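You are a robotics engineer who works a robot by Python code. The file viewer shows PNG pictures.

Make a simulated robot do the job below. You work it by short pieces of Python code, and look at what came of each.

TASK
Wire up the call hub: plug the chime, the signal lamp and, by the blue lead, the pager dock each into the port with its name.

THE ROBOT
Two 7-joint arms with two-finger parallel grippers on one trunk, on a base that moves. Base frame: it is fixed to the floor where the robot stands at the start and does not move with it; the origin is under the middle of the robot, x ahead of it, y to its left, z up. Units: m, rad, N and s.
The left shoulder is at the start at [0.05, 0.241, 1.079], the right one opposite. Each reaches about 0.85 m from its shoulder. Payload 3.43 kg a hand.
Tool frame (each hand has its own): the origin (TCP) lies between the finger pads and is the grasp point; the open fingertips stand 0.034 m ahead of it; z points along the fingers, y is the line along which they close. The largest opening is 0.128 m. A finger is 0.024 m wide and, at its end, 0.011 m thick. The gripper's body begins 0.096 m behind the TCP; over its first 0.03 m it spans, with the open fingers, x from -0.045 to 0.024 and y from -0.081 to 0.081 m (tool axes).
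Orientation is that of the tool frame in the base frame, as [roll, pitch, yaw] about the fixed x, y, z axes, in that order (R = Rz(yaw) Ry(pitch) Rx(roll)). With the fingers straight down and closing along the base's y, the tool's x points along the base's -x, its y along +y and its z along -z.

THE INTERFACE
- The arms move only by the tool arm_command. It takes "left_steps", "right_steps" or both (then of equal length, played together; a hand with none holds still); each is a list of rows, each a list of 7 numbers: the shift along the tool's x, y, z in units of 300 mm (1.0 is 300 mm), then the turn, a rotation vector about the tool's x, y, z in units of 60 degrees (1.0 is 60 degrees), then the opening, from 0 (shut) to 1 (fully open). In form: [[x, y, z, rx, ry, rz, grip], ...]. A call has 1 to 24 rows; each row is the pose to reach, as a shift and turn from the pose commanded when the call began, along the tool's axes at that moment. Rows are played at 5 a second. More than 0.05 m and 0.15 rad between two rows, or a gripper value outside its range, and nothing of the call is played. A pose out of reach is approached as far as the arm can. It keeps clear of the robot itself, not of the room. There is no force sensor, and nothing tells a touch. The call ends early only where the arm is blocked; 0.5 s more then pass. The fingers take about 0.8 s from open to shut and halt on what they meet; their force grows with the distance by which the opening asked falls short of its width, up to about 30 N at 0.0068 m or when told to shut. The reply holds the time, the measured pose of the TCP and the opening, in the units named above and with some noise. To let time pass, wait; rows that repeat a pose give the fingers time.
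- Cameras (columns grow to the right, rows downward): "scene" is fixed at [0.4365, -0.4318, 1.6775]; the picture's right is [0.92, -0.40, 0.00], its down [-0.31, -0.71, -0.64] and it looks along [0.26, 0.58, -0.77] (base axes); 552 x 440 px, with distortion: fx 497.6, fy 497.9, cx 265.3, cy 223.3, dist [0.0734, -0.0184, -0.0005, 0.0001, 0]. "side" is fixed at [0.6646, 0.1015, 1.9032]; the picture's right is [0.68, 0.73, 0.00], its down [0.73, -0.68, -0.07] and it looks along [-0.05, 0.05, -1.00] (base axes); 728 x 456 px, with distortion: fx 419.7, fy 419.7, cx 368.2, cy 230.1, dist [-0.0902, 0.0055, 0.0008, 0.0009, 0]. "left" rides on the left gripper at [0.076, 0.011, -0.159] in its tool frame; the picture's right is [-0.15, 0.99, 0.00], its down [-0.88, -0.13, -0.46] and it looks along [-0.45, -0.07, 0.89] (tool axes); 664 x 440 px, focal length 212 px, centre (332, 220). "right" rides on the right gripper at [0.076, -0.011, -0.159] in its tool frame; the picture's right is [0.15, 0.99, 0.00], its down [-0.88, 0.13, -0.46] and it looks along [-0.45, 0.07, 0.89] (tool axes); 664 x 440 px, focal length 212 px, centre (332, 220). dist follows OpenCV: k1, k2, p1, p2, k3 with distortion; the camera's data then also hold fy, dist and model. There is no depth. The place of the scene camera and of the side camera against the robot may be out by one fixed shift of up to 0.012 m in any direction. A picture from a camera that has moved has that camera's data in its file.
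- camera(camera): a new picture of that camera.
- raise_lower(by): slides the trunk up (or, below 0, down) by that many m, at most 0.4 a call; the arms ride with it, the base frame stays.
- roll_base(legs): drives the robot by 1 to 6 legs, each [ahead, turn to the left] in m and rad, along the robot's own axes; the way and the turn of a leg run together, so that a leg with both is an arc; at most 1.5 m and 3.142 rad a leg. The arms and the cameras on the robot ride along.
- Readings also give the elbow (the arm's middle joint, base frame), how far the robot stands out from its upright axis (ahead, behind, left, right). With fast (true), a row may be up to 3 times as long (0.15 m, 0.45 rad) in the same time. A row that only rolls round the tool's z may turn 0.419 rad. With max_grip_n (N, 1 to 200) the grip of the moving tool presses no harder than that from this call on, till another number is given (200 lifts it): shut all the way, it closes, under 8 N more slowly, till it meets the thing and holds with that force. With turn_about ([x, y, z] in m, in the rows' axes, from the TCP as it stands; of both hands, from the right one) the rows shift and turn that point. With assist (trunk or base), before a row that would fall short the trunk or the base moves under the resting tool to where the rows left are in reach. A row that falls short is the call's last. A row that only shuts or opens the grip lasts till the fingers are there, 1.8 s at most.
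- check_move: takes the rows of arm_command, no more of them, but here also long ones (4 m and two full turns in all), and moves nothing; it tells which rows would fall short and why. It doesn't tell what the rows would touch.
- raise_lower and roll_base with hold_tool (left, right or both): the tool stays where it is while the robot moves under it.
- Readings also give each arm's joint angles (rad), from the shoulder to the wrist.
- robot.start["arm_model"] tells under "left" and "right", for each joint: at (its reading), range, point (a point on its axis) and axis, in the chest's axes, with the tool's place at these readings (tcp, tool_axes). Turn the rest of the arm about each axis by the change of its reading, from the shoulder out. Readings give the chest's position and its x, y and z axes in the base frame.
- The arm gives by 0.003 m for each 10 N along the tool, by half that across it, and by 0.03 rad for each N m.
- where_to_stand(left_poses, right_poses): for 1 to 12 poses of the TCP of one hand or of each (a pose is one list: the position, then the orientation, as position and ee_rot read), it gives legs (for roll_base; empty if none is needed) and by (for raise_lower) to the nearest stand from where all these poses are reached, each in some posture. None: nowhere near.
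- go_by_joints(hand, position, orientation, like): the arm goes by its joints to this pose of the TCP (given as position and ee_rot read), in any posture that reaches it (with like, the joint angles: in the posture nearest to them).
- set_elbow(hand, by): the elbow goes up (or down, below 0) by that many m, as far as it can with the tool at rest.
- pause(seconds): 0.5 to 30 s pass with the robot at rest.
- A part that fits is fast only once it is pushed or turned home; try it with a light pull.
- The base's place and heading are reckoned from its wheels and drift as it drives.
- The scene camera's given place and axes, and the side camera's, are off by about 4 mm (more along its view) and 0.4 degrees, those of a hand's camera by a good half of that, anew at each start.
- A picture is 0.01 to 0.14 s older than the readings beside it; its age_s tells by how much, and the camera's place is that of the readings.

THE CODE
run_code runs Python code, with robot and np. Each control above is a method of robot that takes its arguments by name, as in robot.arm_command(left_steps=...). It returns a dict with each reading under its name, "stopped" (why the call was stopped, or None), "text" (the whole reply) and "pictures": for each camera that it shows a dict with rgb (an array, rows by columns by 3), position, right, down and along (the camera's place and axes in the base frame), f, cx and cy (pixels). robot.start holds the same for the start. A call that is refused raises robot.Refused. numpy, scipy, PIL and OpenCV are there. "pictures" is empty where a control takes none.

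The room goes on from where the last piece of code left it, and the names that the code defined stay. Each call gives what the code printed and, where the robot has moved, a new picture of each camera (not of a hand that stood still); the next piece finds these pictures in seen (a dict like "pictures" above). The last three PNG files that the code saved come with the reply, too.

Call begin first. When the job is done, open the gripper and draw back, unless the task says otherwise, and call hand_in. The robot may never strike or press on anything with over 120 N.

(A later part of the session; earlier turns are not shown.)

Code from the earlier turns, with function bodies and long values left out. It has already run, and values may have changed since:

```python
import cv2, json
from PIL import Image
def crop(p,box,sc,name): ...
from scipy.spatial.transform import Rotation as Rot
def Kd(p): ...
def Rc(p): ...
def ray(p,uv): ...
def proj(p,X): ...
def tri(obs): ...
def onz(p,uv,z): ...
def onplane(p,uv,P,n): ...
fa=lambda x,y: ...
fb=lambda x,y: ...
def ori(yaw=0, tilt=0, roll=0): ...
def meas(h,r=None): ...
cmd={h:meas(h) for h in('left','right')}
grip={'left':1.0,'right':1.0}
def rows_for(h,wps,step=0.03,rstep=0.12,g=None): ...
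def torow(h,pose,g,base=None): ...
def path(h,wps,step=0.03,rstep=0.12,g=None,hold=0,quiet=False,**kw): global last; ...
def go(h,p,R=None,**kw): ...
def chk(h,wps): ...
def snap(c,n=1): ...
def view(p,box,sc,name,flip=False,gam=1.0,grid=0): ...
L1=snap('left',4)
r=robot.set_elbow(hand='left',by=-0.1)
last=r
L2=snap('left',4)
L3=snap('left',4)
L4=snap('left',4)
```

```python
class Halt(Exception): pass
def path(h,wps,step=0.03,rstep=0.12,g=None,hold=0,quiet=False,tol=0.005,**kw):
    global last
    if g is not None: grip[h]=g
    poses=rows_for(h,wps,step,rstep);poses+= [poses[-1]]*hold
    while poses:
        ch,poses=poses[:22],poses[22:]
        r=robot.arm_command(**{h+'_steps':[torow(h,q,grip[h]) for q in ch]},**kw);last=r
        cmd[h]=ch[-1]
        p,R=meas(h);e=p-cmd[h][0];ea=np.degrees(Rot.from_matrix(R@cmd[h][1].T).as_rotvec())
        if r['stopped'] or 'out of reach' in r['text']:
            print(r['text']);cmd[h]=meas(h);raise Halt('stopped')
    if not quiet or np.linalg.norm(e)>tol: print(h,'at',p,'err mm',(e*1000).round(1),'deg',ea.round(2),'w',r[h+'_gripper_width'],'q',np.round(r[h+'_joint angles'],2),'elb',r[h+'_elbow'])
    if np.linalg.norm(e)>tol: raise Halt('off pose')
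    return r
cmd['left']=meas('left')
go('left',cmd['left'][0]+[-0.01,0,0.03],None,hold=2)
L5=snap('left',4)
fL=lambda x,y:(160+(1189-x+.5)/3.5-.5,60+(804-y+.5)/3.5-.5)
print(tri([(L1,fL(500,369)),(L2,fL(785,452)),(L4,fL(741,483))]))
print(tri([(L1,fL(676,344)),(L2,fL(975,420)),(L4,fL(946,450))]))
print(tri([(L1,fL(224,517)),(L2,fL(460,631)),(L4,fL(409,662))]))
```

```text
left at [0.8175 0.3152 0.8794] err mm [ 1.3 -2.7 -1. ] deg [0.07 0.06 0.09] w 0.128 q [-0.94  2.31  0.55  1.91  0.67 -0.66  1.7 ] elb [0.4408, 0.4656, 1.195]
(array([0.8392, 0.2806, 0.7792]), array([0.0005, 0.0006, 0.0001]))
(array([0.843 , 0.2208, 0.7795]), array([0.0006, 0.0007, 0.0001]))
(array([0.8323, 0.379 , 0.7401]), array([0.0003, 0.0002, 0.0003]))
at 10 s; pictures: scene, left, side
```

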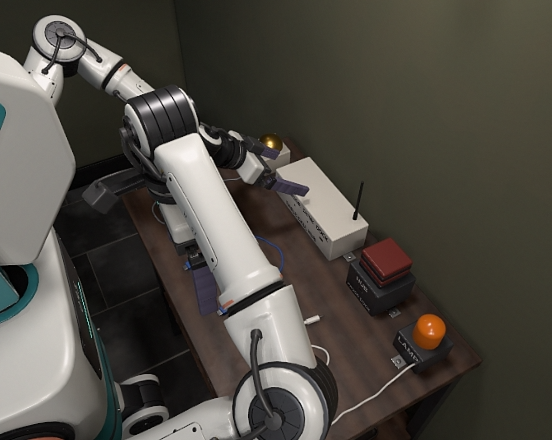

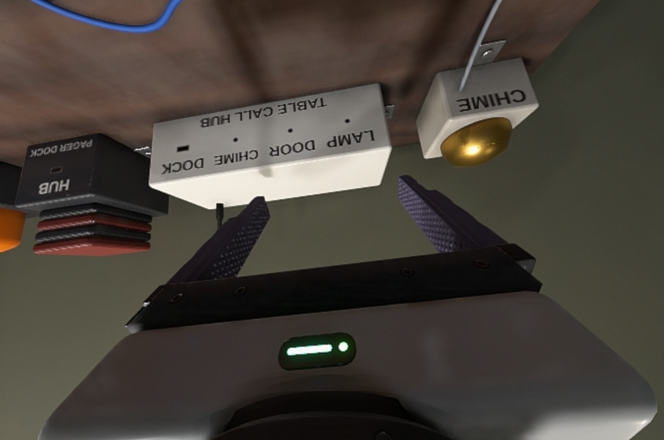

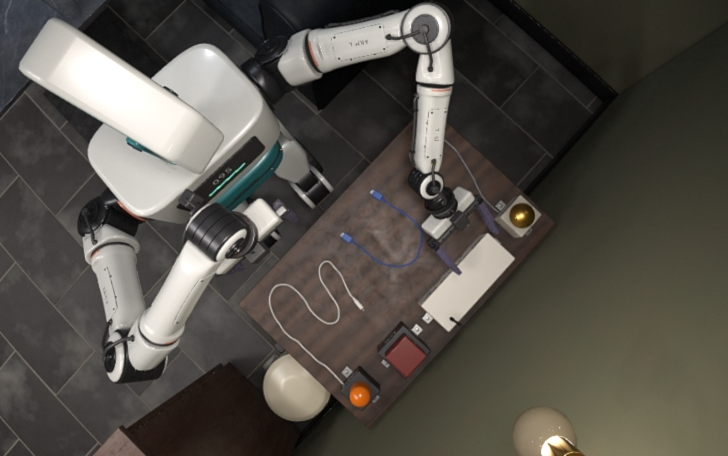

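```python
from scipy.optimize import least_squares
AM=robot.start['arm_model']
def fk(h,q,chest=None):
    m=AM[h];R=np.eye(3);t=np.zeros(3);pts=[]
    for i in range(7):
        a=np.array(m['axis'][i]);a/=np.linalg.norm(a);p=np.array(m['point'][i])
        pts.append(R@p+t)
        Ri=Rot.from_rotvec(a*(q[i]-m['at'][i])).as_matrix()
        t=R@(p-Ri@p)+t;R=R@Ri
    c=np.array(last['chest position']) if chest is None else np.array(chest)
    return R@np.array(m['tcp'])+t+c,R@np.array(m['tool_axes']).T,np.array(pts)+c
for h in('left','right'):
    p,R,pts=fk(h,last[h+'_joint angles']);print(p,meas(h)[0],np.degrees(Rot.from_matrix(R@meas(h)[1].T).as_rotvec()))
def ik(h,p,R,q0,chest=None,w=0.01):
    rg=np.array(AM[h]['range']);mid=rg.mean(1);hf=(rg[:,1]-rg[:,0])/2
    def f(q):
        a,B,_=fk(h,q,chest)
        return np.r_[(a-p)*10,Rot.from_matrix(B@R.T).as_rotvec()*3,w*((q-mid)/hf)**3]
    s=least_squares(f,np.clip(q0,rg[:,0]+.01,rg[:,1]-.01),bounds=(rg[:,0],rg[:,1]),max_nfev=80)
    return s.x,np.linalg.norm(s.fun[:6]),np.minimum(s.x-rg[:,0],rg[:,1]-s.x).min()
def iks(h,p,R,n=12,chest=None):
    rg=np.array(AM[h]['range']);out=[];rs=np.random.RandomState(0)
    for i in range(n):
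        q,e,m=ik(h,np.array(p),R,rs.uniform(rg[:,0]*.8,rg[:,1]*.8),chest)
        if e<0.01 and not any(np.abs(q-o[0]).max()<0.3 for o in out): out.append((q,m))
    for q,m in sorted(out,key=lambda o:-o[1]): print('  ',q.round(2),'margin',round(m,2),'elbow',fk(h,q,chest)[2][3].round(2))
    return out
for p,R in [([0.64,0.385,0.775],ori(10,0)),([0.81,0.22,0.81],ori(4,0))]:
    print(p);iks('left',p,R,20)
ps=[robot.camera(camera='left') for i in range(10)]
print(ps[0].keys())
print(np.array([q['pictures']['left']['position'] for q in ps]))
print(np.array([q['pictures']['left']['along'] for q in ps]))
```

```text
[0.8175 0.312  0.882 ] [0.8175 0.3152 0.8794] [ 0.0483 -0.0026 -0.1473]
[ 0.5112 -0.0205  1.1263] [ 0.5132 -0.0191  1.1254] [-0.1721  0.0115 -0.2981]
[0.64, 0.385, 0.775]
   [ 1.38  1.23 -1.56  1.78 -1.67  1.42 -2.4 ] margin 0.59 elbow [0.38 0.53 1.06]
   [ 1.25  1.22 -1.4   1.78  1.44 -1.46  0.73] margin 0.54 elbow [0.38 0.53 1.05]
   [ 0.89  1.17 -0.95  1.78  1.32 -1.61  0.71] margin 0.4 elbow [0.37 0.52 1.  ]
   [-0.9   2.19  0.41  1.78 -1.27  0.94 -2.45] margin 0.25 elbow [0.42 0.49 1.18]
   [ 2.01 -0.27  2.37  1.78  1.19  0.87  2.12] margin 0.13 elbow [0.54 0.17 1.2 ]
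   [ 1.99 -0.29  2.34  1.78 -1.92 -0.9  -1.04] margin 0.11 elbow [0.54 0.17 1.19]
   [ 0.92 -0.39  0.99  1.78 -1.01 -1.94 -0.93] margin 0.01 elbow [0.5  0.14 0.91]
   [ 0.94 -0.4   1.01  1.78  2.11  1.92  2.2 ] margin 0.0 elbow [0.5  0.14 0.92]
[0.81, 0.22, 0.81]
   [ 1.52  0.45 -1.6   1.01  1.56 -1.5   0.62] margin 0.51 elbow [0.54 0.36 1.07]
   [ 1.57  0.45 -1.7   1.01 -1.5   1.46 -2.52] margin 0.48 elbow [0.55 0.36 1.08]
   [ 1.26  0.39 -1.04  1.01  1.11 -1.74  0.56] margin 0.26 elbow [0.54 0.34 1.  ]
   [ 1.02 -0.13  0.15  1.01 -0.22 -2.01  0.  ] margin 0.0 elbow [0.53 0.21 0.94]
   [ 1.85 -0.4   2.37  1.01  0.94  1.18  2.84] margin 0.0 elbow [0.54 0.13 1.15]
   [ 1.85 -0.4   2.37  1.01 -2.2  -1.18 -0.3 ] margin 0.0 elbow [0.54 0.13 1.15]
   [ 1.16 -0.4   0.77  1.01  2.25  1.84  2.86] margin 0.0 elbow [0.53 0.13 0.98]
dict_keys(['stopped', 'text', 'taken', 'pictures'])
[[0.6443 0.3146 0.924 ]
 [0.6443 0.3146 0.924 ]
 [0.6443 0.3146 0.924 ]
 [0.6443 0.3146 0.924 ]
 [0.6443 0.3146 0.924 ]
 [0.6443 0.3146 0.924 ]
 [0.6443 0.3146 0.924 ]
 [0.6443 0.3146 0.924 ]
 [0.6443 0.3146 0.924 ]
 [0.6443 0.3146 0.924 ]]
[[ 0.9756 -0.0046 -0.2191]
 [ 0.9756 -0.0046 -0.2191]
 [ 0.9756 -0.0046 -0.2191]
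 [ 0.9756 -0.0046 -0.2191]
 [ 0.9756 -0.0046 -0.2191]
 [ 0.9756 -0.0046 -0.2191]
 [ 0.9756 -0.0046 -0.2191]
 [ 0.9756 -0.0046 -0.2191]
 [ 0.9756 -0.0046 -0.2191]
 [ 0.9756 -0.0046 -0.2191]]
at 10 s; pictures: none, as the robot has not moved
```

```python
print(np.abs(ps[0]['pictures']['left']['rgb'].astype(float)-ps[1]['pictures']['left']['rgb']).mean())
out=[];ims=[]
for i in range(8):
    r=robot.pause(seconds=0.5);p=robot.camera(camera='left')['pictures']['left'];ims.append(p)
    P,R=meas('left',r)
    print(r['time'],P,r['left_ee_rot'],p['position'],R.T@(p['position']-P),r['chest position'],r['robot x, y, heading'],r['left_joint angles'])
last=r
print(np.abs(ims[0]['rgb'].astype(float)-ims[1]['rgb']).mean())
def blob(p,uv,r=6,dark=True,ch=None):
    g=p['rgb'].astype(float);g=(g/255)**2.2; g=g.mean(2) if ch is None else g[...,ch]
    u,v=uv
    for it in range(3):
        ru,rv=(r,r) if np.isscalar(r) else r
        u0,v0=int(round(u)),int(round(v));w=g[v0-rv:v0+rv+1,u0-ru:u0+ru+1]
        Y,X=np.mgrid[-rv:rv+1,-ru:ru+1];e=(np.abs(X)==ru)|(np.abs(Y)==rv)
        c=np.linalg.lstsq(np.c_[X[e],Y[e],np.ones(e.sum())],w[e],rcond=None)[0]
        bg=c[0]*X+c[1]*Y+c[2];d=(1-w/bg) if dark else (w-bg)
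        d=np.clip(d-0.15*d.max(),0,None)
        u,v=u0+(d*X).sum()/d.sum(),v0+(d*Y).sum()/d.sum()
    return np.array([u,v])
for p in ims: print(blob(p,(347,121),5),blob(p,(235,139),5))
```

```text
1.848950346841913
11.0 [0.8175 0.3152 0.8794] [-3.139, 0.88, -3.077] [0.6443 0.3146 0.924 ] [ 0.0758  0.0102 -0.1617] [0.2078, 0.0006, 1.0816] [0.2058, -0.0003, 0.002] [-0.937, 2.314, 0.553, 1.906, 0.67, -0.665, 1.702]
11.5 [0.8175 0.3152 0.8793] [-3.139, 0.88, -3.077] [0.6443 0.3146 0.9239] [ 0.0758  0.0102 -0.1617] [0.2078, 0.0006, 1.0816] [0.2058, -0.0003, 0.002] [-0.937, 2.314, 0.553, 1.906, 0.67, -0.665, 1.702]
12.0 [0.8175 0.3152 0.8792] [-3.139, 0.88, -3.077] [0.6442 0.3146 0.9239] [ 0.0758  0.0102 -0.1618] [0.2078, 0.0006, 1.0816] [0.2058, -0.0003, 0.002] [-0.937, 2.314, 0.553, 1.906, 0.67, -0.665, 1.702]
12.5 [0.8175 0.3152 0.8793] [-3.139, 0.88, -3.077] [0.6443 0.3146 0.9239] [ 0.0758  0.0102 -0.1617] [0.2078, 0.0006, 1.0816] [0.2058, -0.0003, 0.002] [-0.937, 2.314, 0.553, 1.906, 0.67, -0.665, 1.702]
13.0 [0.8175 0.3152 0.8793] [-3.139, 0.88, -3.077] [0.6443 0.3146 0.9239] [ 0.0758  0.0102 -0.1617] [0.2078, 0.0006, 1.0816] [0.2058, -0.0003, 0.002] [-0.937, 2.314, 0.553, 1.906, 0.67, -0.665, 1.702]
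13.5 [0.8175 0.3152 0.8793] [-3.139, 0.88, -3.077] [0.6443 0.3146 0.9239] [ 0.0758  0.0102 -0.1617] [0.2078, 0.0006, 1.0816] [0.2058, -0.0003, 0.002] [-0.937, 2.314, 0.553, 1.906, 0.67, -0.665, 1.702]
14.0 [0.8175 0.3152 0.8793] [-3.139, 0.88, -3.077] [0.6443 0.3146 0.9239] [ 0.0758  0.0102 -0.1617] [0.2078, 0.0006, 1.0816] [0.2058, -0.0003, 0.002] [-0.937, 2.314, 0.553, 1.906, 0.67, -0.665, 1.702]
14.6 [0.8175 0.3152 0.8793] [-3.139, 0.88, -3.077] [0.6443 0.3146 0.9239] [ 0.0758  0.0102 -0.1617] [0.2078, 0.0006, 1.0816] [0.2058, -0.0003, 0.002] [-0.937, 2.314, 0.553, 1.906, 0.67, -0.665, 1.702]
2.012834291712304
[346.9724 120.4988] [235.1528 139.2873]
[346.9481 120.6057] [235.1326 139.4076]
[346.9503 120.6465] [235.1285 139.419 ]
[346.947  120.6123] [235.1243 139.3973]
[346.9471 120.606 ] [235.1257 139.4042]
[346.9582 120.6159] [235.1426 139.4058]
[346.9602 120.6284] [235.1335 139.4188]
[346.9494 120.6197] [235.1162 139.4239]
at 15 s; pictures: scene, side
```

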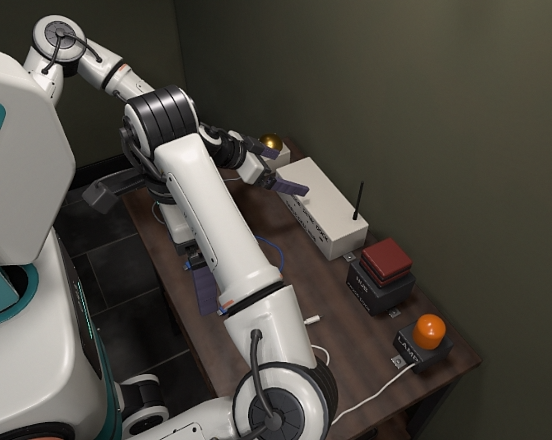

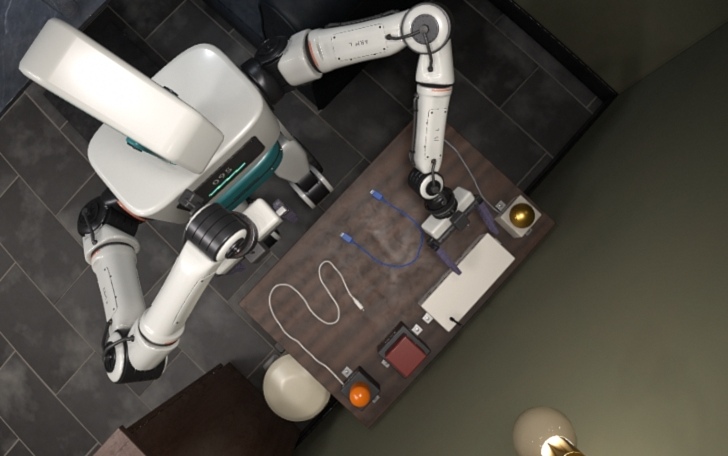

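```python
cmd['right']=meas('right')
go('right',[0.62,-0.2,1.05],ori(0,0))
go('left',[0.66,0.35,1.05],ori(4,0))
def byj(h,p,R,like=None):
    global last
    kw={} if like is None else dict(like=[float(x) for x in like])
    r=robot.go_by_joints(hand=h,position=[float(x) for x in p],orientation=[float(x) for x in Rot.from_matrix(R).as_euler('xyz')],**kw);last=r
    print(r['stopped'],meas(h)[0],r[h+'_joint angles'],r[h+'_elbow'],r['chest position'])
    cmd[h]=(np.array(p,float),R) if np.linalg.norm(meas(h)[0]-p)<0.005 else meas(h)
    return r
o=iks('left',[0.68,0.33,1.0],ori(4,0),16)
```

```text
right at [ 0.6202 -0.2015  1.0484] err mm [ 0.2 -1.5 -1.6] deg [0.26 0.12 0.32] w 0.1282 q [ 2.1   0.78 -1.59  1.78 -1.12  1.83 -2.09] elb [0.4624, -0.4422, 1.1949]
left at [0.6609 0.3442 1.0506] err mm [ 0.9 -5.8  0.6] deg [-0.03  0.11 -0.01] w 0.128 q [-0.48  2.38  0.6   1.55  2.27 -1.55  0.47] elb [0.377, 0.4476, 1.2808]
Traceback (most recent call last):
  File "code11", line 4, in <module>
    go('left',[0.66,0.35,1.05],ori(4,0))
    ~~^^^^^^^^^^^^^^^^^^^^^^^^^^^^^^^^^^
  File "code5", line 36, in go
    def go(h,p,R=None,**kw): return path(h,[(p,R)],**kw)
                                    ~~~~^^^^^^^^^^^^^^^^
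  File "code8", line 15, in path
    if np.linalg.norm(e)>tol: raise Halt('off pose')
                              ^^^^^^^^^^^^^^^^^^^^^^
Halt: off pose
at 19 s; pictures: scene, right, left, side
```

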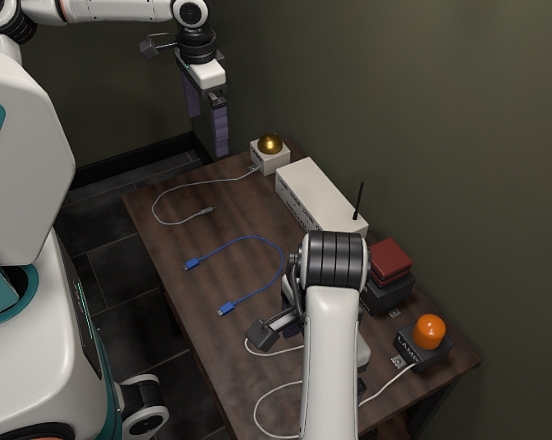

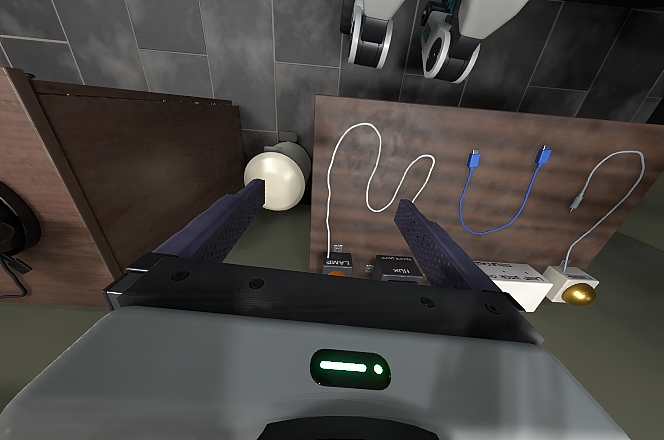

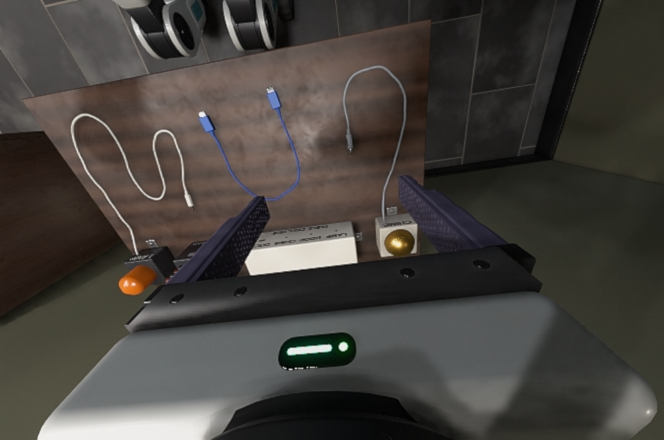

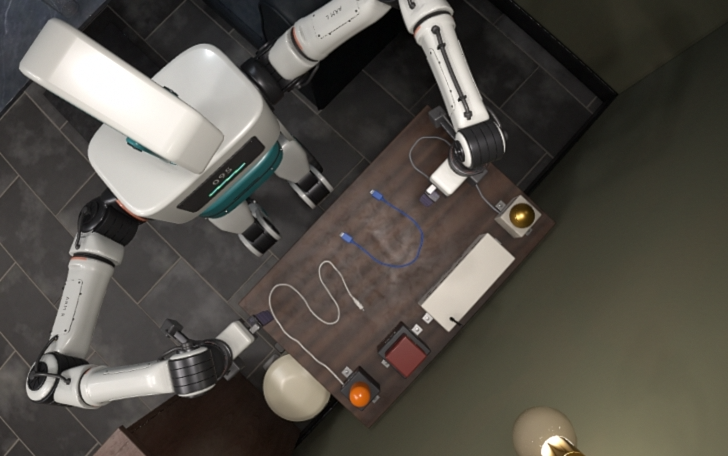

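```python
def mount(h):
    sg=1 if h=='left' else -1
    al=np.array([-0.4518,-sg*0.0676,0.8896]);al/=np.linalg.norm(al)
    ri=np.array([-sg*0.1465,0.9893,0.0]);ri-=al*(ri@al);ri/=np.linalg.norm(ri)
    return np.array([0.0763,sg*0.0108,-0.159]),np.array([ri,np.cross(al,ri),al])
def toolof(h,p):
    t,M=mount(h);R=Rc(p).T@M;U,_,Vt=np.linalg.svd(R);R=U@Vt
    return np.array(p['position'])-R@t,R
def cpose(h): return toolof(h,robot.camera(camera=h)['pictures'][h])
for h in('left','right'):
    p,R=cpose(h);print(p,meas(h)[0],cmd[h][0],np.degrees(Rot.from_matrix(R@meas(h)[1].T).as_rotvec()))
    cmd[h]=(p,R)
for p in (L1,L2,L5): print(toolof('left',p)[0])
def byj(h,p,R,like=None):
    global last
    kw={} if like is None else dict(like=[float(x) for x in like])
    r=robot.go_by_joints(hand=h,position=[float(x) for x in p],orientation=[float(x) for x in Rot.from_matrix(R).as_euler('xyz')],**kw);last=r
    print(r['stopped'],meas(h)[0],r[h+'_joint angles'],r[h+'_elbow'],r['chest position'])
    cmd[h]=(np.array(p,float),R) if np.linalg.norm(meas(h)[0]-p)<0.005 else cpose(h)
    return r
o=iks('left',[0.68,0.33,1.0],ori(4,0),16)
```

```text
[0.6598 0.346  1.0519] [0.6609 0.3442 1.0506] [0.66 0.35 1.05] [-0.0264  0.067   0.0206]
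[ 0.6197 -0.2012  1.049 ] [ 0.6202 -0.2012  1.0486] [ 0.62 -0.2   1.05] [-0.1956  0.1007  0.0674]
[0.7775 0.2486 0.8289]
[0.819  0.3349 0.849 ]
[0.8158 0.3149 0.8814]
   [-0.69  2.31  0.8   1.58 -1.03  1.53 -2.56] margin 0.26 elbow [0.41 0.46 1.24]
   [ 2.1   0.95 -1.82  1.58 -1.27  1.76 -2.45] margin 0.25 elbow [0.43 0.48 1.17]
   [ 2.1   0.95 -1.81  1.58  1.87 -1.76  0.69] margin 0.25 elbow [0.43 0.48 1.17]
   [ 2.44 -0.4   2.34  1.58  0.76  1.33  2.45] margin 0.01 elbow [0.46 0.14 1.29]
   [ 2.44 -0.4   2.33  1.58 -2.37 -1.33 -0.7 ] margin 0.0 elbow [0.46 0.14 1.29]
at 19 s; pictures: none, as the robot has not moved
```

```python
try:
    byj('left',[0.66,0.34,1.03],ori(4,0),like=[2.1,0.95,-1.81,1.58,1.87,-1.76,0.69])
except robot.Refused as e: print('refused',e)
print(cpose('left')[0])
```

```text
None [0.6592 0.3395 1.0308] [2.107, 0.993, -1.714, 1.599, 1.878, -1.868, 0.696] [0.4178, 0.4935, 1.1718] [0.2091, 0.0012, 1.0811]
[0.6588 0.3395 1.0315]
at 24 s; pictures: scene, left, side
```

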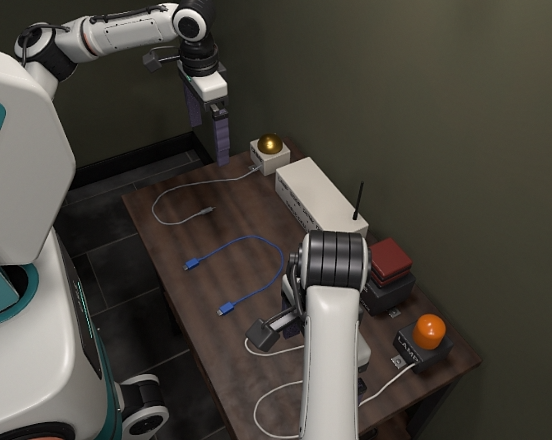

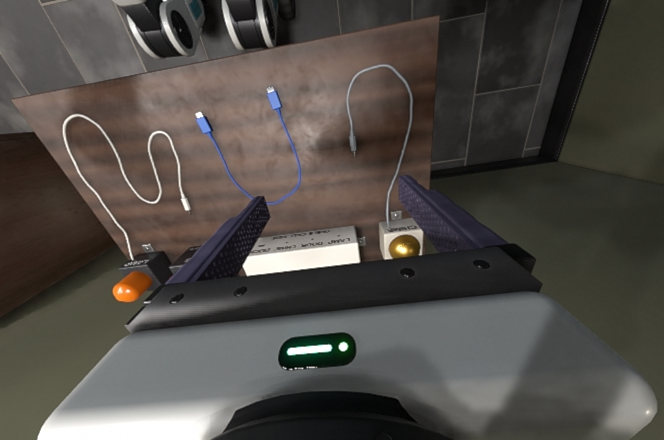

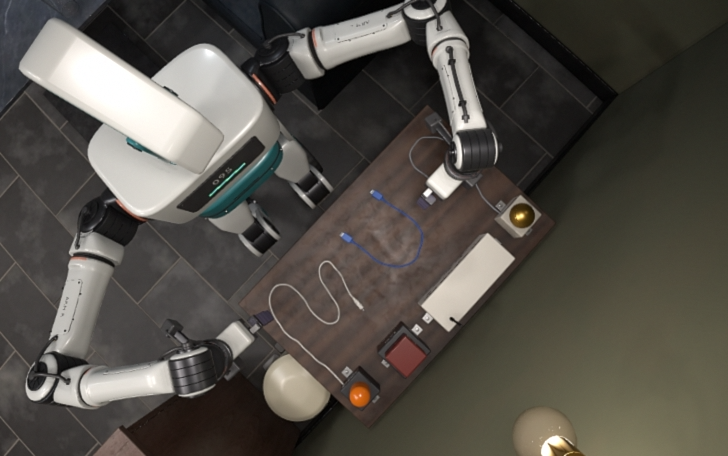

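```python
def snapm(c,n=3):
    robot.pause(seconds=0.5);return snap(c,n)
go('left',[0.66,0.385,0.80],ori(8,0));G1=snapm('left');print(toolof('left',G1)[0])
view(G1,(260,110,420,260),6,'a.png',flip=True,gam=0.7)
path('left',[([0.64,0.36,0.83],None),([0.58,0.24,0.83],None),([0.58,0.24,0.80],ori(8,10))]);B1=snapm('left');print(toolof('left',B1)[0])
view(B1,(260,90,420,240),6,'b.png',flip=True,gam=0.7)
go('right',[0.61,0.06,0.95],ori(8,0)) if False else None
```

```text
left at [0.6604 0.384  0.8009] err mm [ 0.4 -1.   0.9] deg [-0.15  0.04 -0.29] w 0.128 q [ 1.76  1.15 -1.94  1.72  1.62 -1.37  0.67] elb [0.3973, 0.5181, 1.0975]
[0.6581 0.3843 0.8012]
left at [0.5807 0.2405 0.7991] err mm [ 0.7  0.5 -0.9] deg [-0.01 -0.14 -0.07] w 0.128 q [ 1.72  1.06 -1.92  2.3   1.3  -1.32  1.42] elb [0.4228, 0.5025, 1.0985]
[0.5775 0.2402 0.8007]
at 29 s; pictures: scene, left, side, a.png, b.png
```

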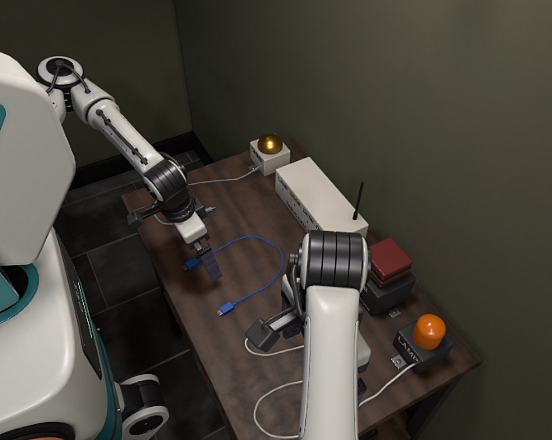

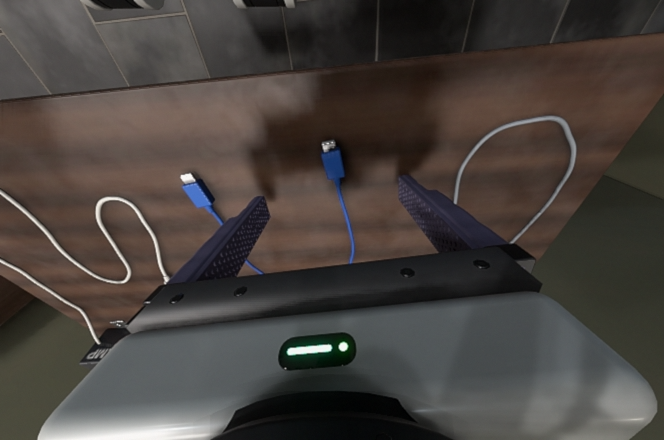

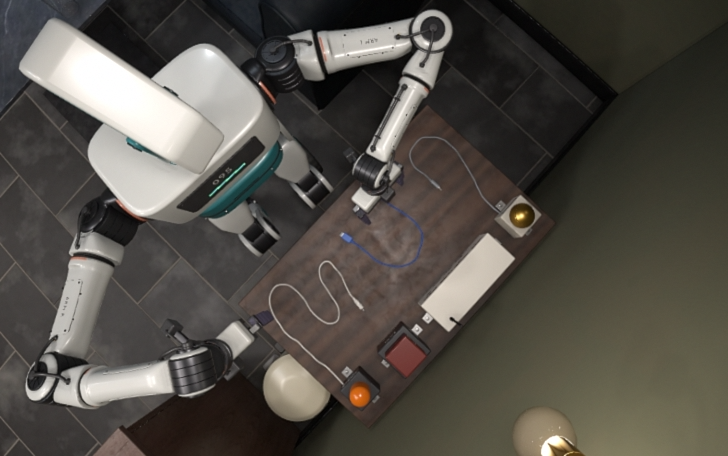

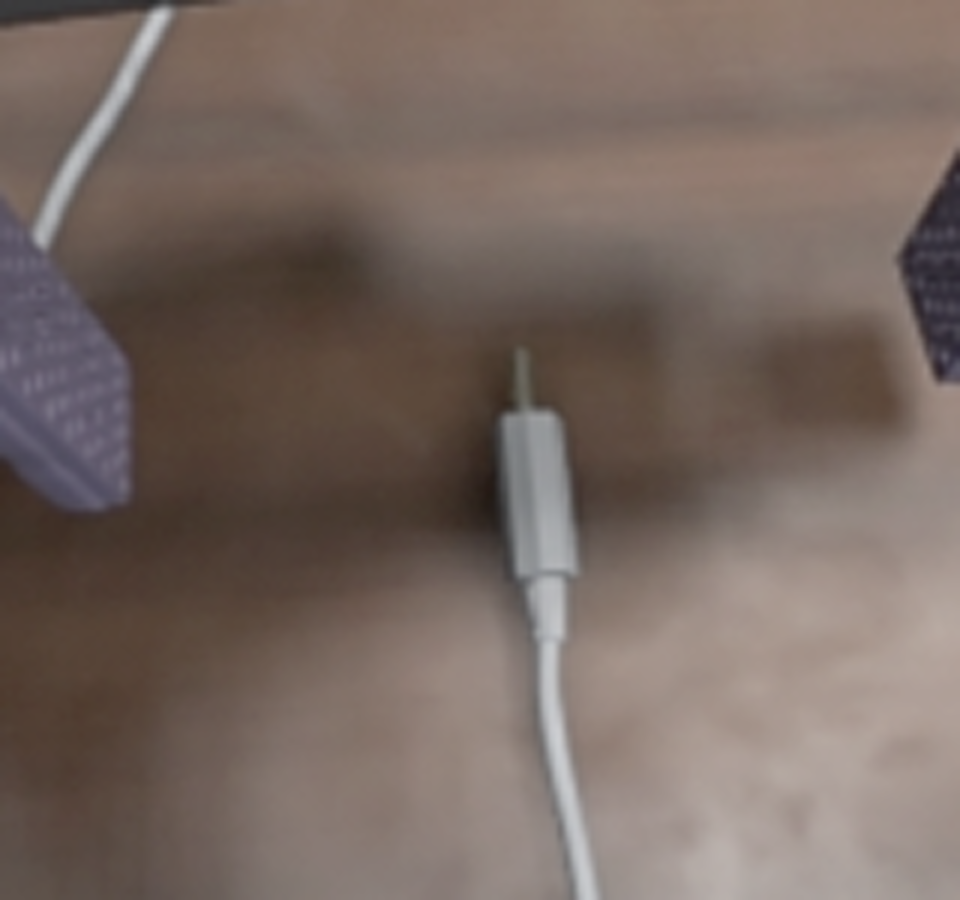

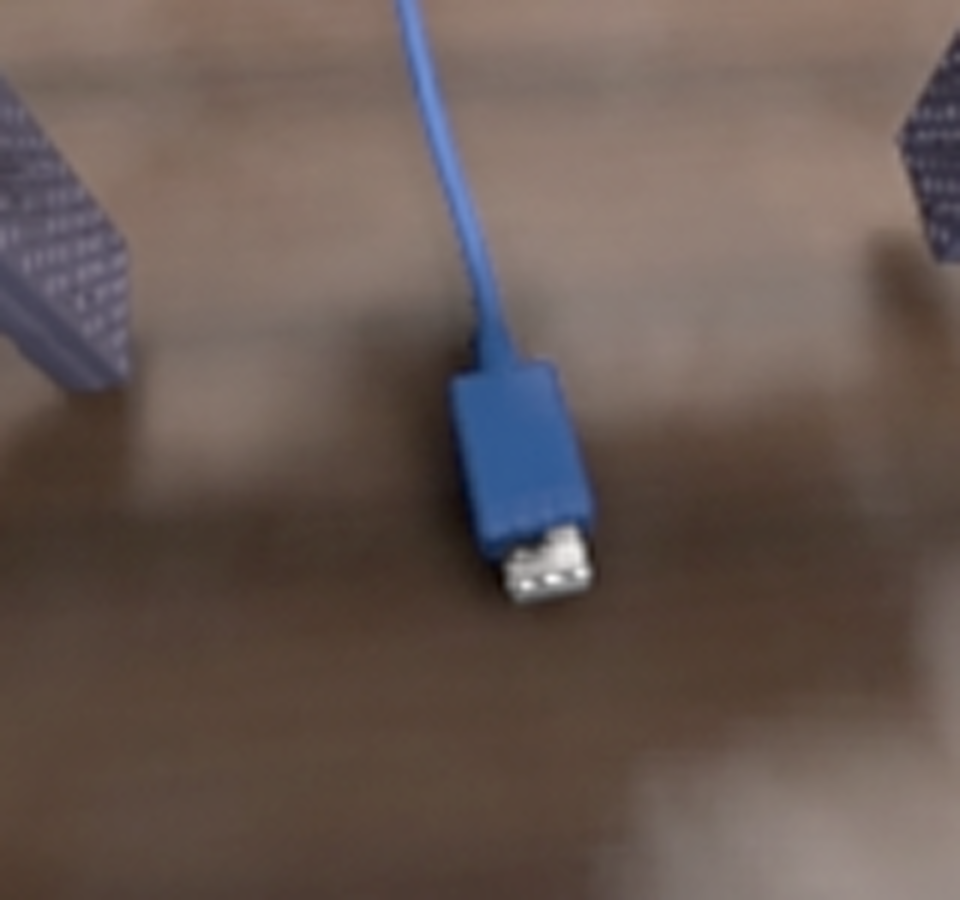

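```python
path('left',[([0.60,0.30,0.86],ori(8,0)),([0.66,0.44,0.90],ori(8,0))])
path('right',[([0.68,-0.05,0.92],ori(4,20)),([0.76,0.0,0.82],ori(4,40))]);R1=snapm('right');print(toolof('right',R1)[0])
view(R1,(200,60,520,280),3.5,'a.png',flip=True,gam=0.7)
go('right',[0.77,0.16,0.82],ori(4,40));R2=snapm('right');print(toolof('right',R2)[0])
view(R2,(200,60,520,280),3.5,'b.png',flip=True,gam=0.7)
```

```text
left at [0.6592 0.4388 0.8998] err mm [-0.8 -1.2 -0.2] deg [-0.38  0.   -0.23] w 0.128 q [ 1.91  1.23 -1.82  1.61  1.69 -1.63  0.5 ] elb [0.3714, 0.5291, 1.1119]
right at [0.7608 0.001  0.8213] err mm [0.8 1.  1.3] deg [-0.1  -0.17 -0.22] w 0.1282 q [ 1.7   0.22 -1.96  1.74 -2.26  1.19 -1.43] elb [0.5641, -0.2878, 1.111]
[ 0.759  -0.0015  0.8208]
right at [0.7708 0.1613 0.821 ] err mm [0.8 1.3 1. ] deg [-0.16  0.05 -0.32] w 0.1282 q [ 1.6  -0.3  -1.89  1.13 -2.13  1.21 -1.57] elb [0.5483, -0.1301, 1.0813]
[0.7715 0.1579 0.8218]
at 37 s; pictures: scene, right, left, side, a.png, b.png
```

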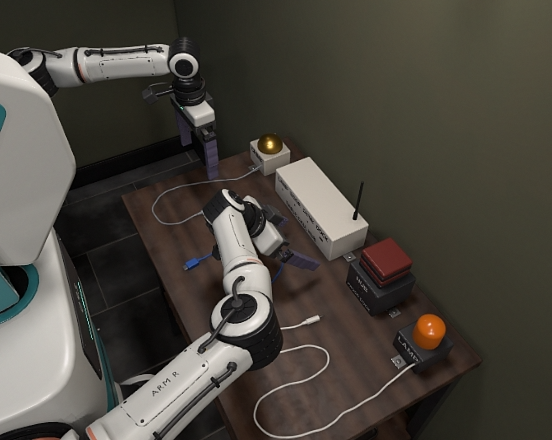

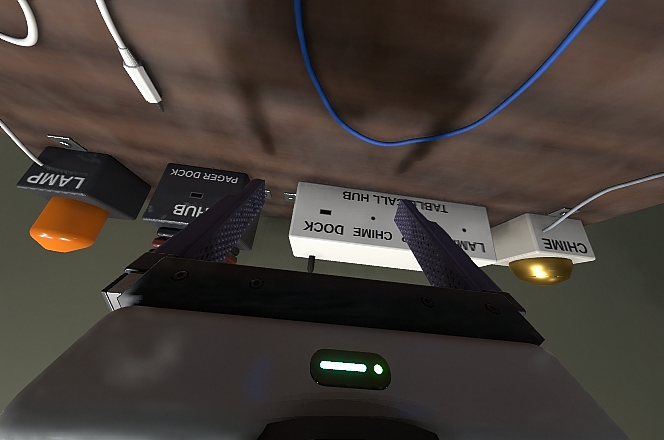

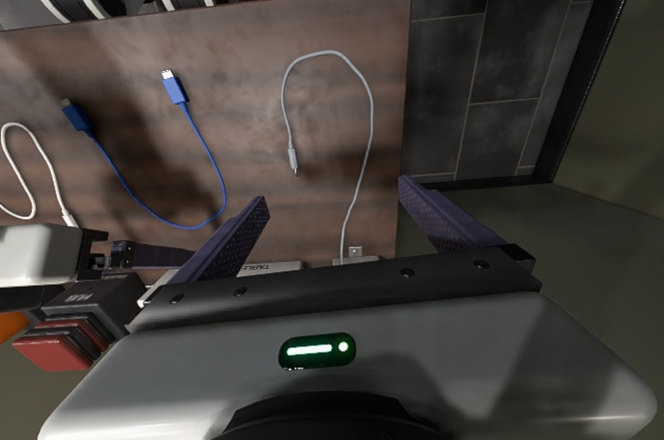

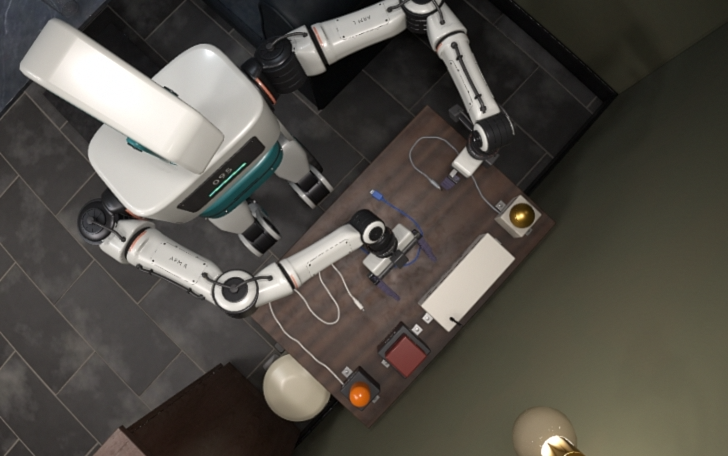

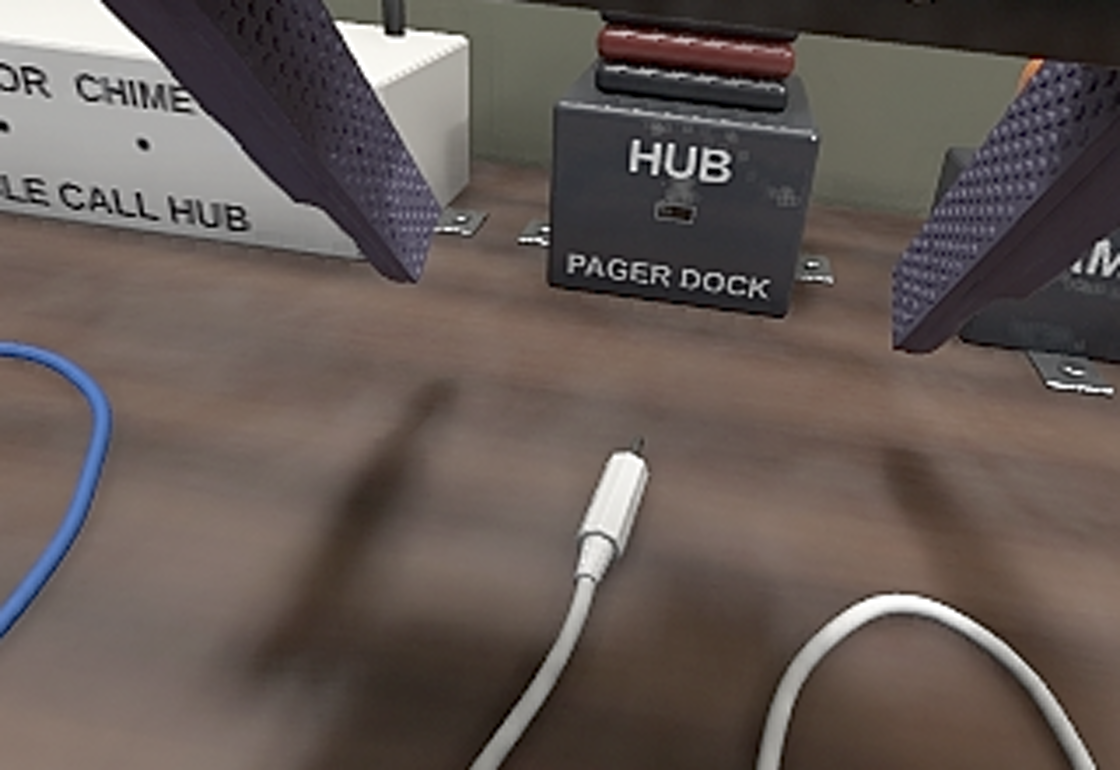

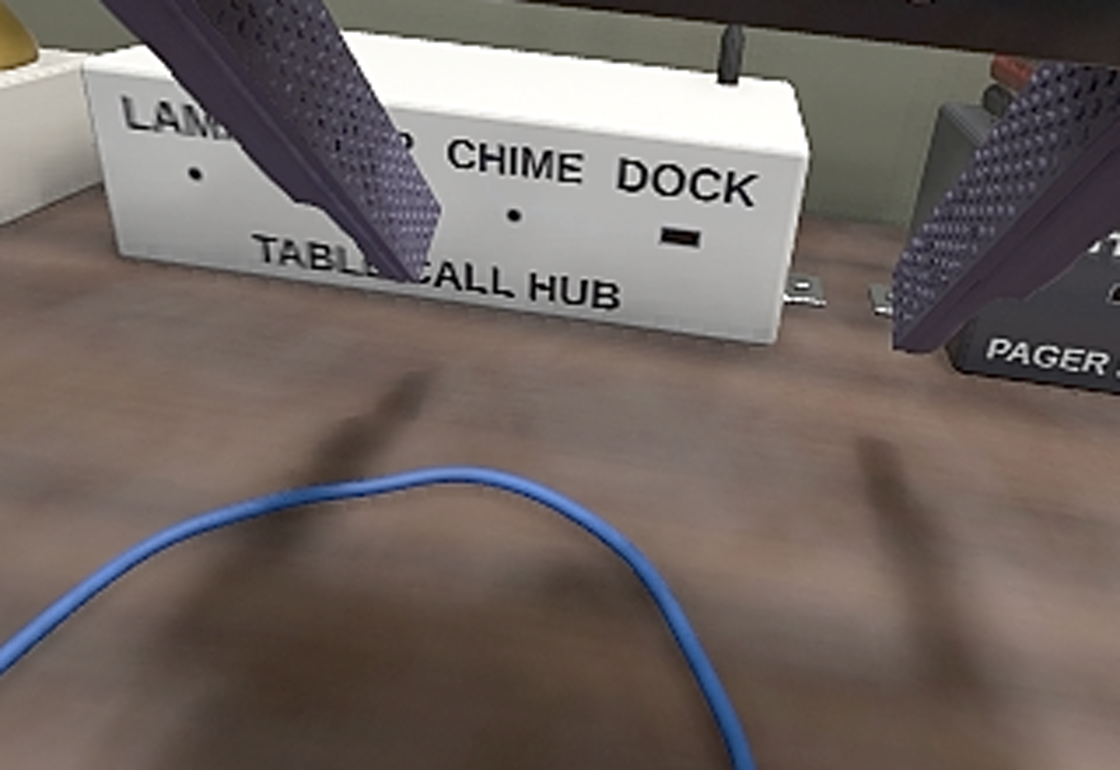

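```python
fR=lambda x,y:(200+(1119-x+.5)/3.5-.5,60+(769-y+.5)/3.5-.5)
print(tri([(R1,fR(143,145)),(R2,fR(513,215))]))
print('dock port',tri([(R1,fR(676,212)),(R2,(197.5,195))]))
print('dock TL',tri([(R1,fR(556,104)),(R2,fR(942,104))]))
chk('right',[([0.76,0.14,0.87],ori(10,55)),([0.80,0.19,0.87],ori(15,72)),([0.90,0.20,0.87],ori(15,72))])
```

```text
(array([0.8447, 0.2206, 0.7817]), array([0.0013, 0.0013]))
dock port (array([0.8623, 0.0057, 0.7816]), array([0.0011, 0.0011]))
dock TL (array([0.9052, 0.0693, 0.8172]), array([0.013, 0.013]))
right hand would fall short: row 3 (row 3: the arm would meet the robot's body; short by 0.053 m and 0.0 rad; the last pose is in reach with the trunk moved by -0.1 m; with assist the robot looks for a place from which the rows are in reach)
at 37 s; pictures: scene, side
```

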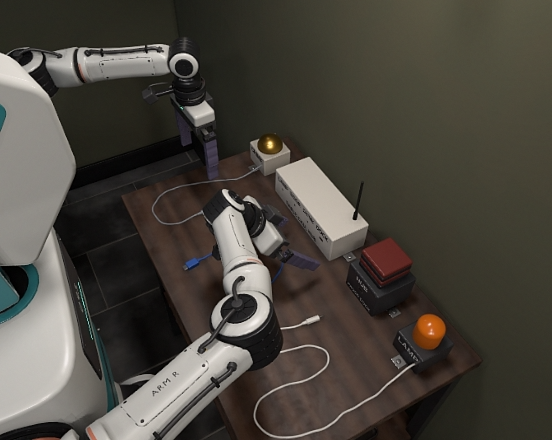

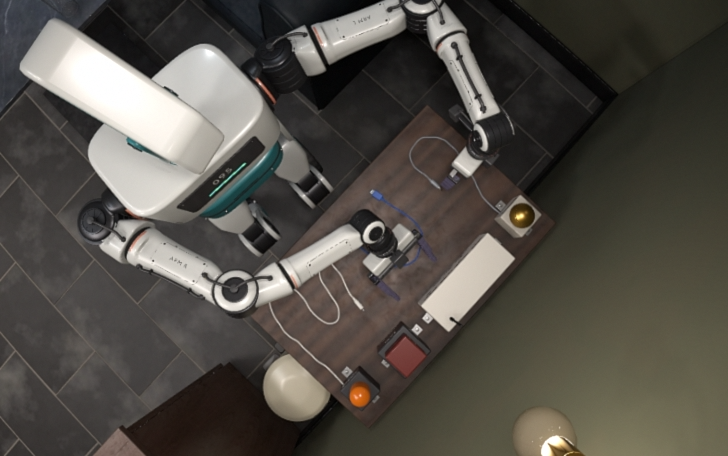

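```python
W=[([0.76,0.15,0.875],ori(15,55)),([0.80,0.20,0.875],ori(25,72)),([0.885,0.225,0.875],ori(25,72))]
r=chk('right',W)
if 'every' in r['text']:
    path('right',W[:2],g=0.0);R3=snapm('right')
    path('right',W[2:]);R4=snapm('right',6)
    print(toolof('right',R4)[0])
    u=proj(R4,[0.848,0.161,0.78]).astype(int);print(u)
    view(R4,(u[0]-40,u[1]-30,u[0]+40,u[1]+30),10,'a.png',flip=True,gam=0.5)
    u=proj(R4,[0.862,0.006,0.78]).astype(int);print(u)
```

```text
right hand would fall short: row 3 (row 3: the arm would meet the robot's body; short by 0.031 m and 0.0 rad; the last pose is in reach with the trunk moved by -0.05 m; with assist the robot looks for a place from which the rows are in reach)
at 37 s; pictures: scene, side
```

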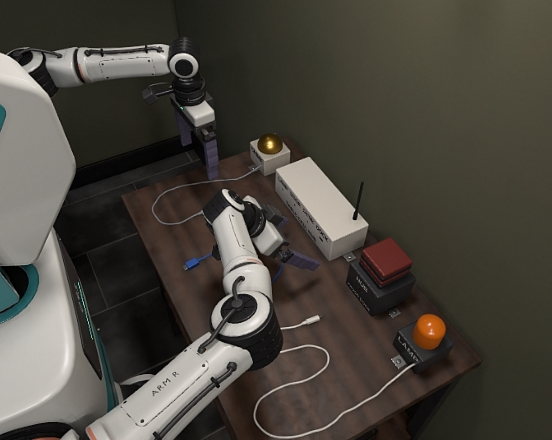

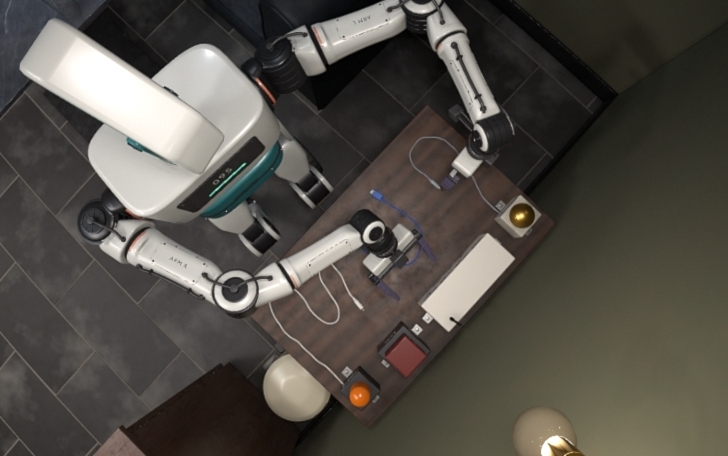

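```python
go('right',[0.70,0.08,0.96],ori(15,45))
go('left',[0.62,0.44,0.96],ori(8,0))
r=robot.roll_base(legs=[[0.04,0.0]]);print(r['stopped'])
r=robot.raise_lower(by=-0.06);last=r;print(r['text'])
def resync(h):
    p,R=cpose(h);p2,R2=meas(h)
    cmd[h]=((p+p2)/2,R2@Rot.from_rotvec(Rot.from_matrix(R2.T@R).as_rotvec()/2).as_matrix())
resync('left');resync('right')
r=chk('right',W)
```

```text
right at [0.7012 0.0803 0.9618] err mm [1.2 0.3 1.8] deg [-0.07  0.01 -0.19] w 0.1282 q [ 1.92  0.13 -1.73  1.86 -2.07  1.32 -1.54] elb [0.5545, -0.2581, 1.1828]
left at [0.6197 0.4397 0.9598] err mm [-0.3 -0.3 -0.2] deg [-0.1  -0.36 -0.17] w 0.128 q [ 2.02  1.32 -1.73  1.72  1.72 -1.82  0.55] elb [0.3458, 0.5384, 1.1188]
None
time: 41.9
left_position: [0.6584, 0.4396, 0.8997]
left_ee_rot: [-3.139, 0.004, -3.005]
left_gripper_width: 0.128
left_joint angles: [2.0, 1.318, -1.714, 1.723, 1.721, -1.82, 0.55]
left_elbow: [0.3833, 0.5383, 1.0563]
right_position: [0.7412, 0.0819, 0.9016]
right_ee_rot: [-3.141, 0.788, -2.881]
right_gripper_width: 0.1282
right_joint angles: [1.916, 0.126, -1.731, 1.857, -2.075, 1.325, -1.534]
right_elbow: [0.5909, -0.2566, 1.1212]
trunk travel left (down, up): [-0.19, 0.211]
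robot x, y, heading: [0.2462, -0.0022, 0.003]
stands out: [0.543, 0.28, 0.596, 0.317]
chest position: [0.2481, 0.0008, 1.02]
chest axes: [[1.0, 0.0043, 0.0001], [-0.0043, 1.0, 0.0], [-0.0001, 0.0, 1.0]]
every row is in reach
at 42 s; pictures: scene, right, side
```

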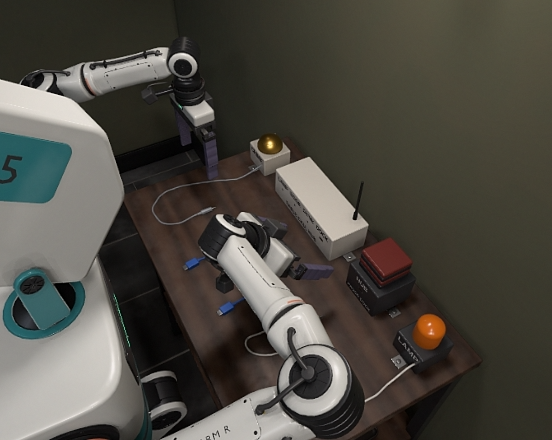

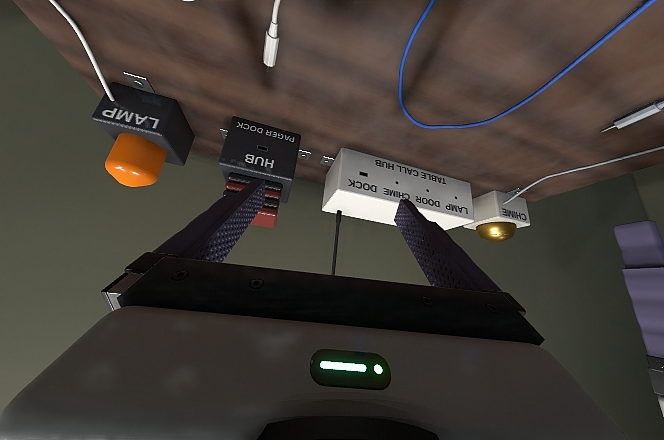

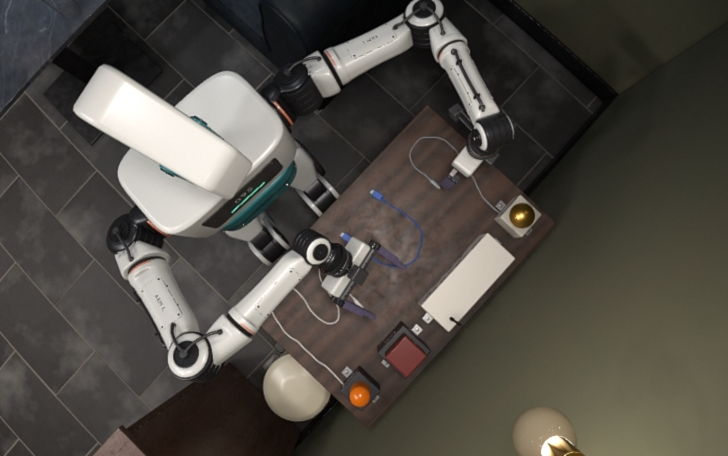

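```python
R5=snapm('right')
path('right',W[:2],g=0.0);R3=snapm('right')
path('right',W[2:]);R4=snapm('right',6)
print(toolof('right',R4)[0])
u=proj(R4,[0.848,0.161,0.78]).astype(int);print(u)
view(R4,(u[0]-40,u[1]-30,u[0]+40,u[1]+30),10,'a.png',flip=True,gam=0.5)
u=proj(R4,[0.862,0.006,0.78]).astype(int);print(u)
```

```text
right at [0.7989 0.1999 0.8743] err mm [-1.1 -0.1 -0.7] deg [-0.28  0.1   0.01] w 0.0 q [ 1.75 -0.16 -1.97  1.56 -2.78  1.12 -1.25] elb [0.5998, -0.1674, 1.0647]
right at [0.8844 0.226  0.875 ] err mm [-0.6  1.   0. ] deg [-0.28  0.1   0.01] w 0.0 q [ 1.69 -0.27 -1.99  1.13 -2.71  0.83 -1.38] elb [0.5904, -0.1379, 1.0482]
[0.8854 0.2251 0.8746]
[275  22]
Traceback (most recent call last):
  File "code19", line 7, in <module>
    view(R4,(u[0]-40,u[1]-30,u[0]+40,u[1]+30),10,'a.png',flip=True,gam=0.5)
    ~~~~^^^^^^^^^^^^^^^^^^^^^^^^^^^^^^^^^^^^^^^^^^^^^^^^^^^^^^^^^^^^^^^^^^^
  File "code6", line 11, in view
    im=cv2.resize(im,None,fx=sc,fy=sc,interpolation=cv2.INTER_CUBIC)
cv2.error: OpenCV(4.12.0) /io/opencv/modules/imgproc/src/resize.cpp:4208: error: (-215:Assertion failed) !ssize.empty() in function 'resize'
at 46 s; pictures: scene, right, side
```

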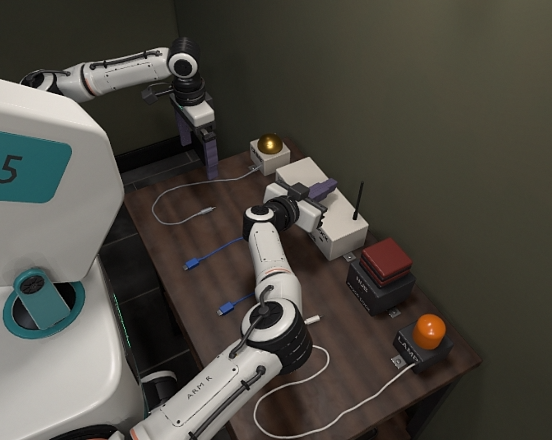

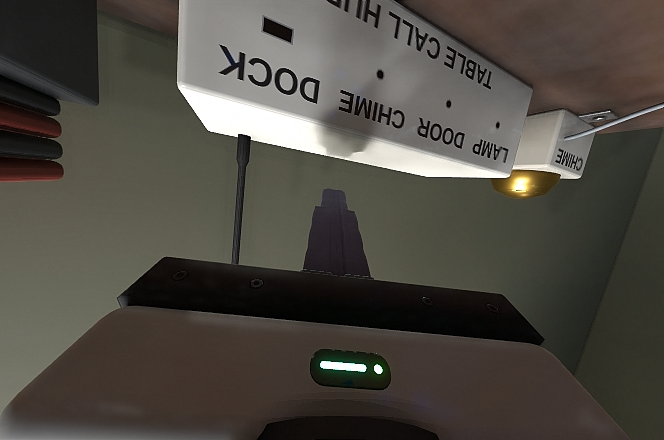

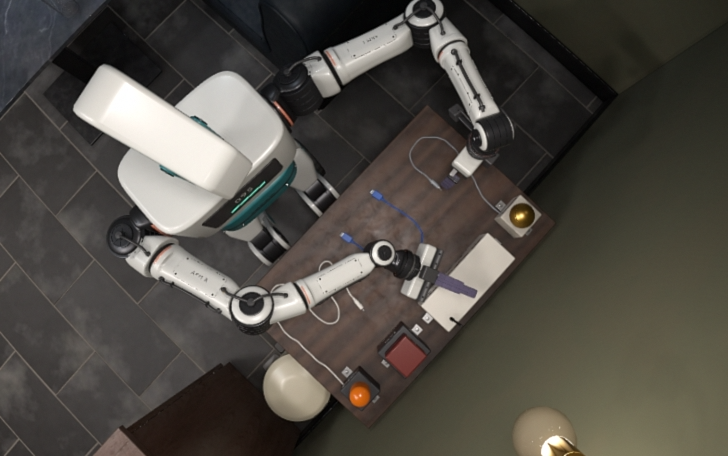

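```python
def vat(p,uv,r,sc,name,**kw):
    u,v=[int(round(x)) for x in uv];ru,rv=(r,r) if np.isscalar(r) else r
    H,Wd=p['rgb'].shape[:2];b=(max(0,u-ru),max(0,v-rv),min(Wd,u+ru),min(H,v+rv));view(p,b,sc,name,**kw);return b
vat(R4,(278,30),(40,30),12,'a.png',flip=True,gam=0.45)
vat(R4,(380,75),(20,15),20,'b.png',flip=True,gam=0.45)
print(proj(R4,[0.848,0.161,0.78]),proj(R4,[0.844,0.2207,0.78]))
```

```text
[275.78    22.3782] [379.5014  68.8925]
at 46 s; pictures: a.png, b.png
```

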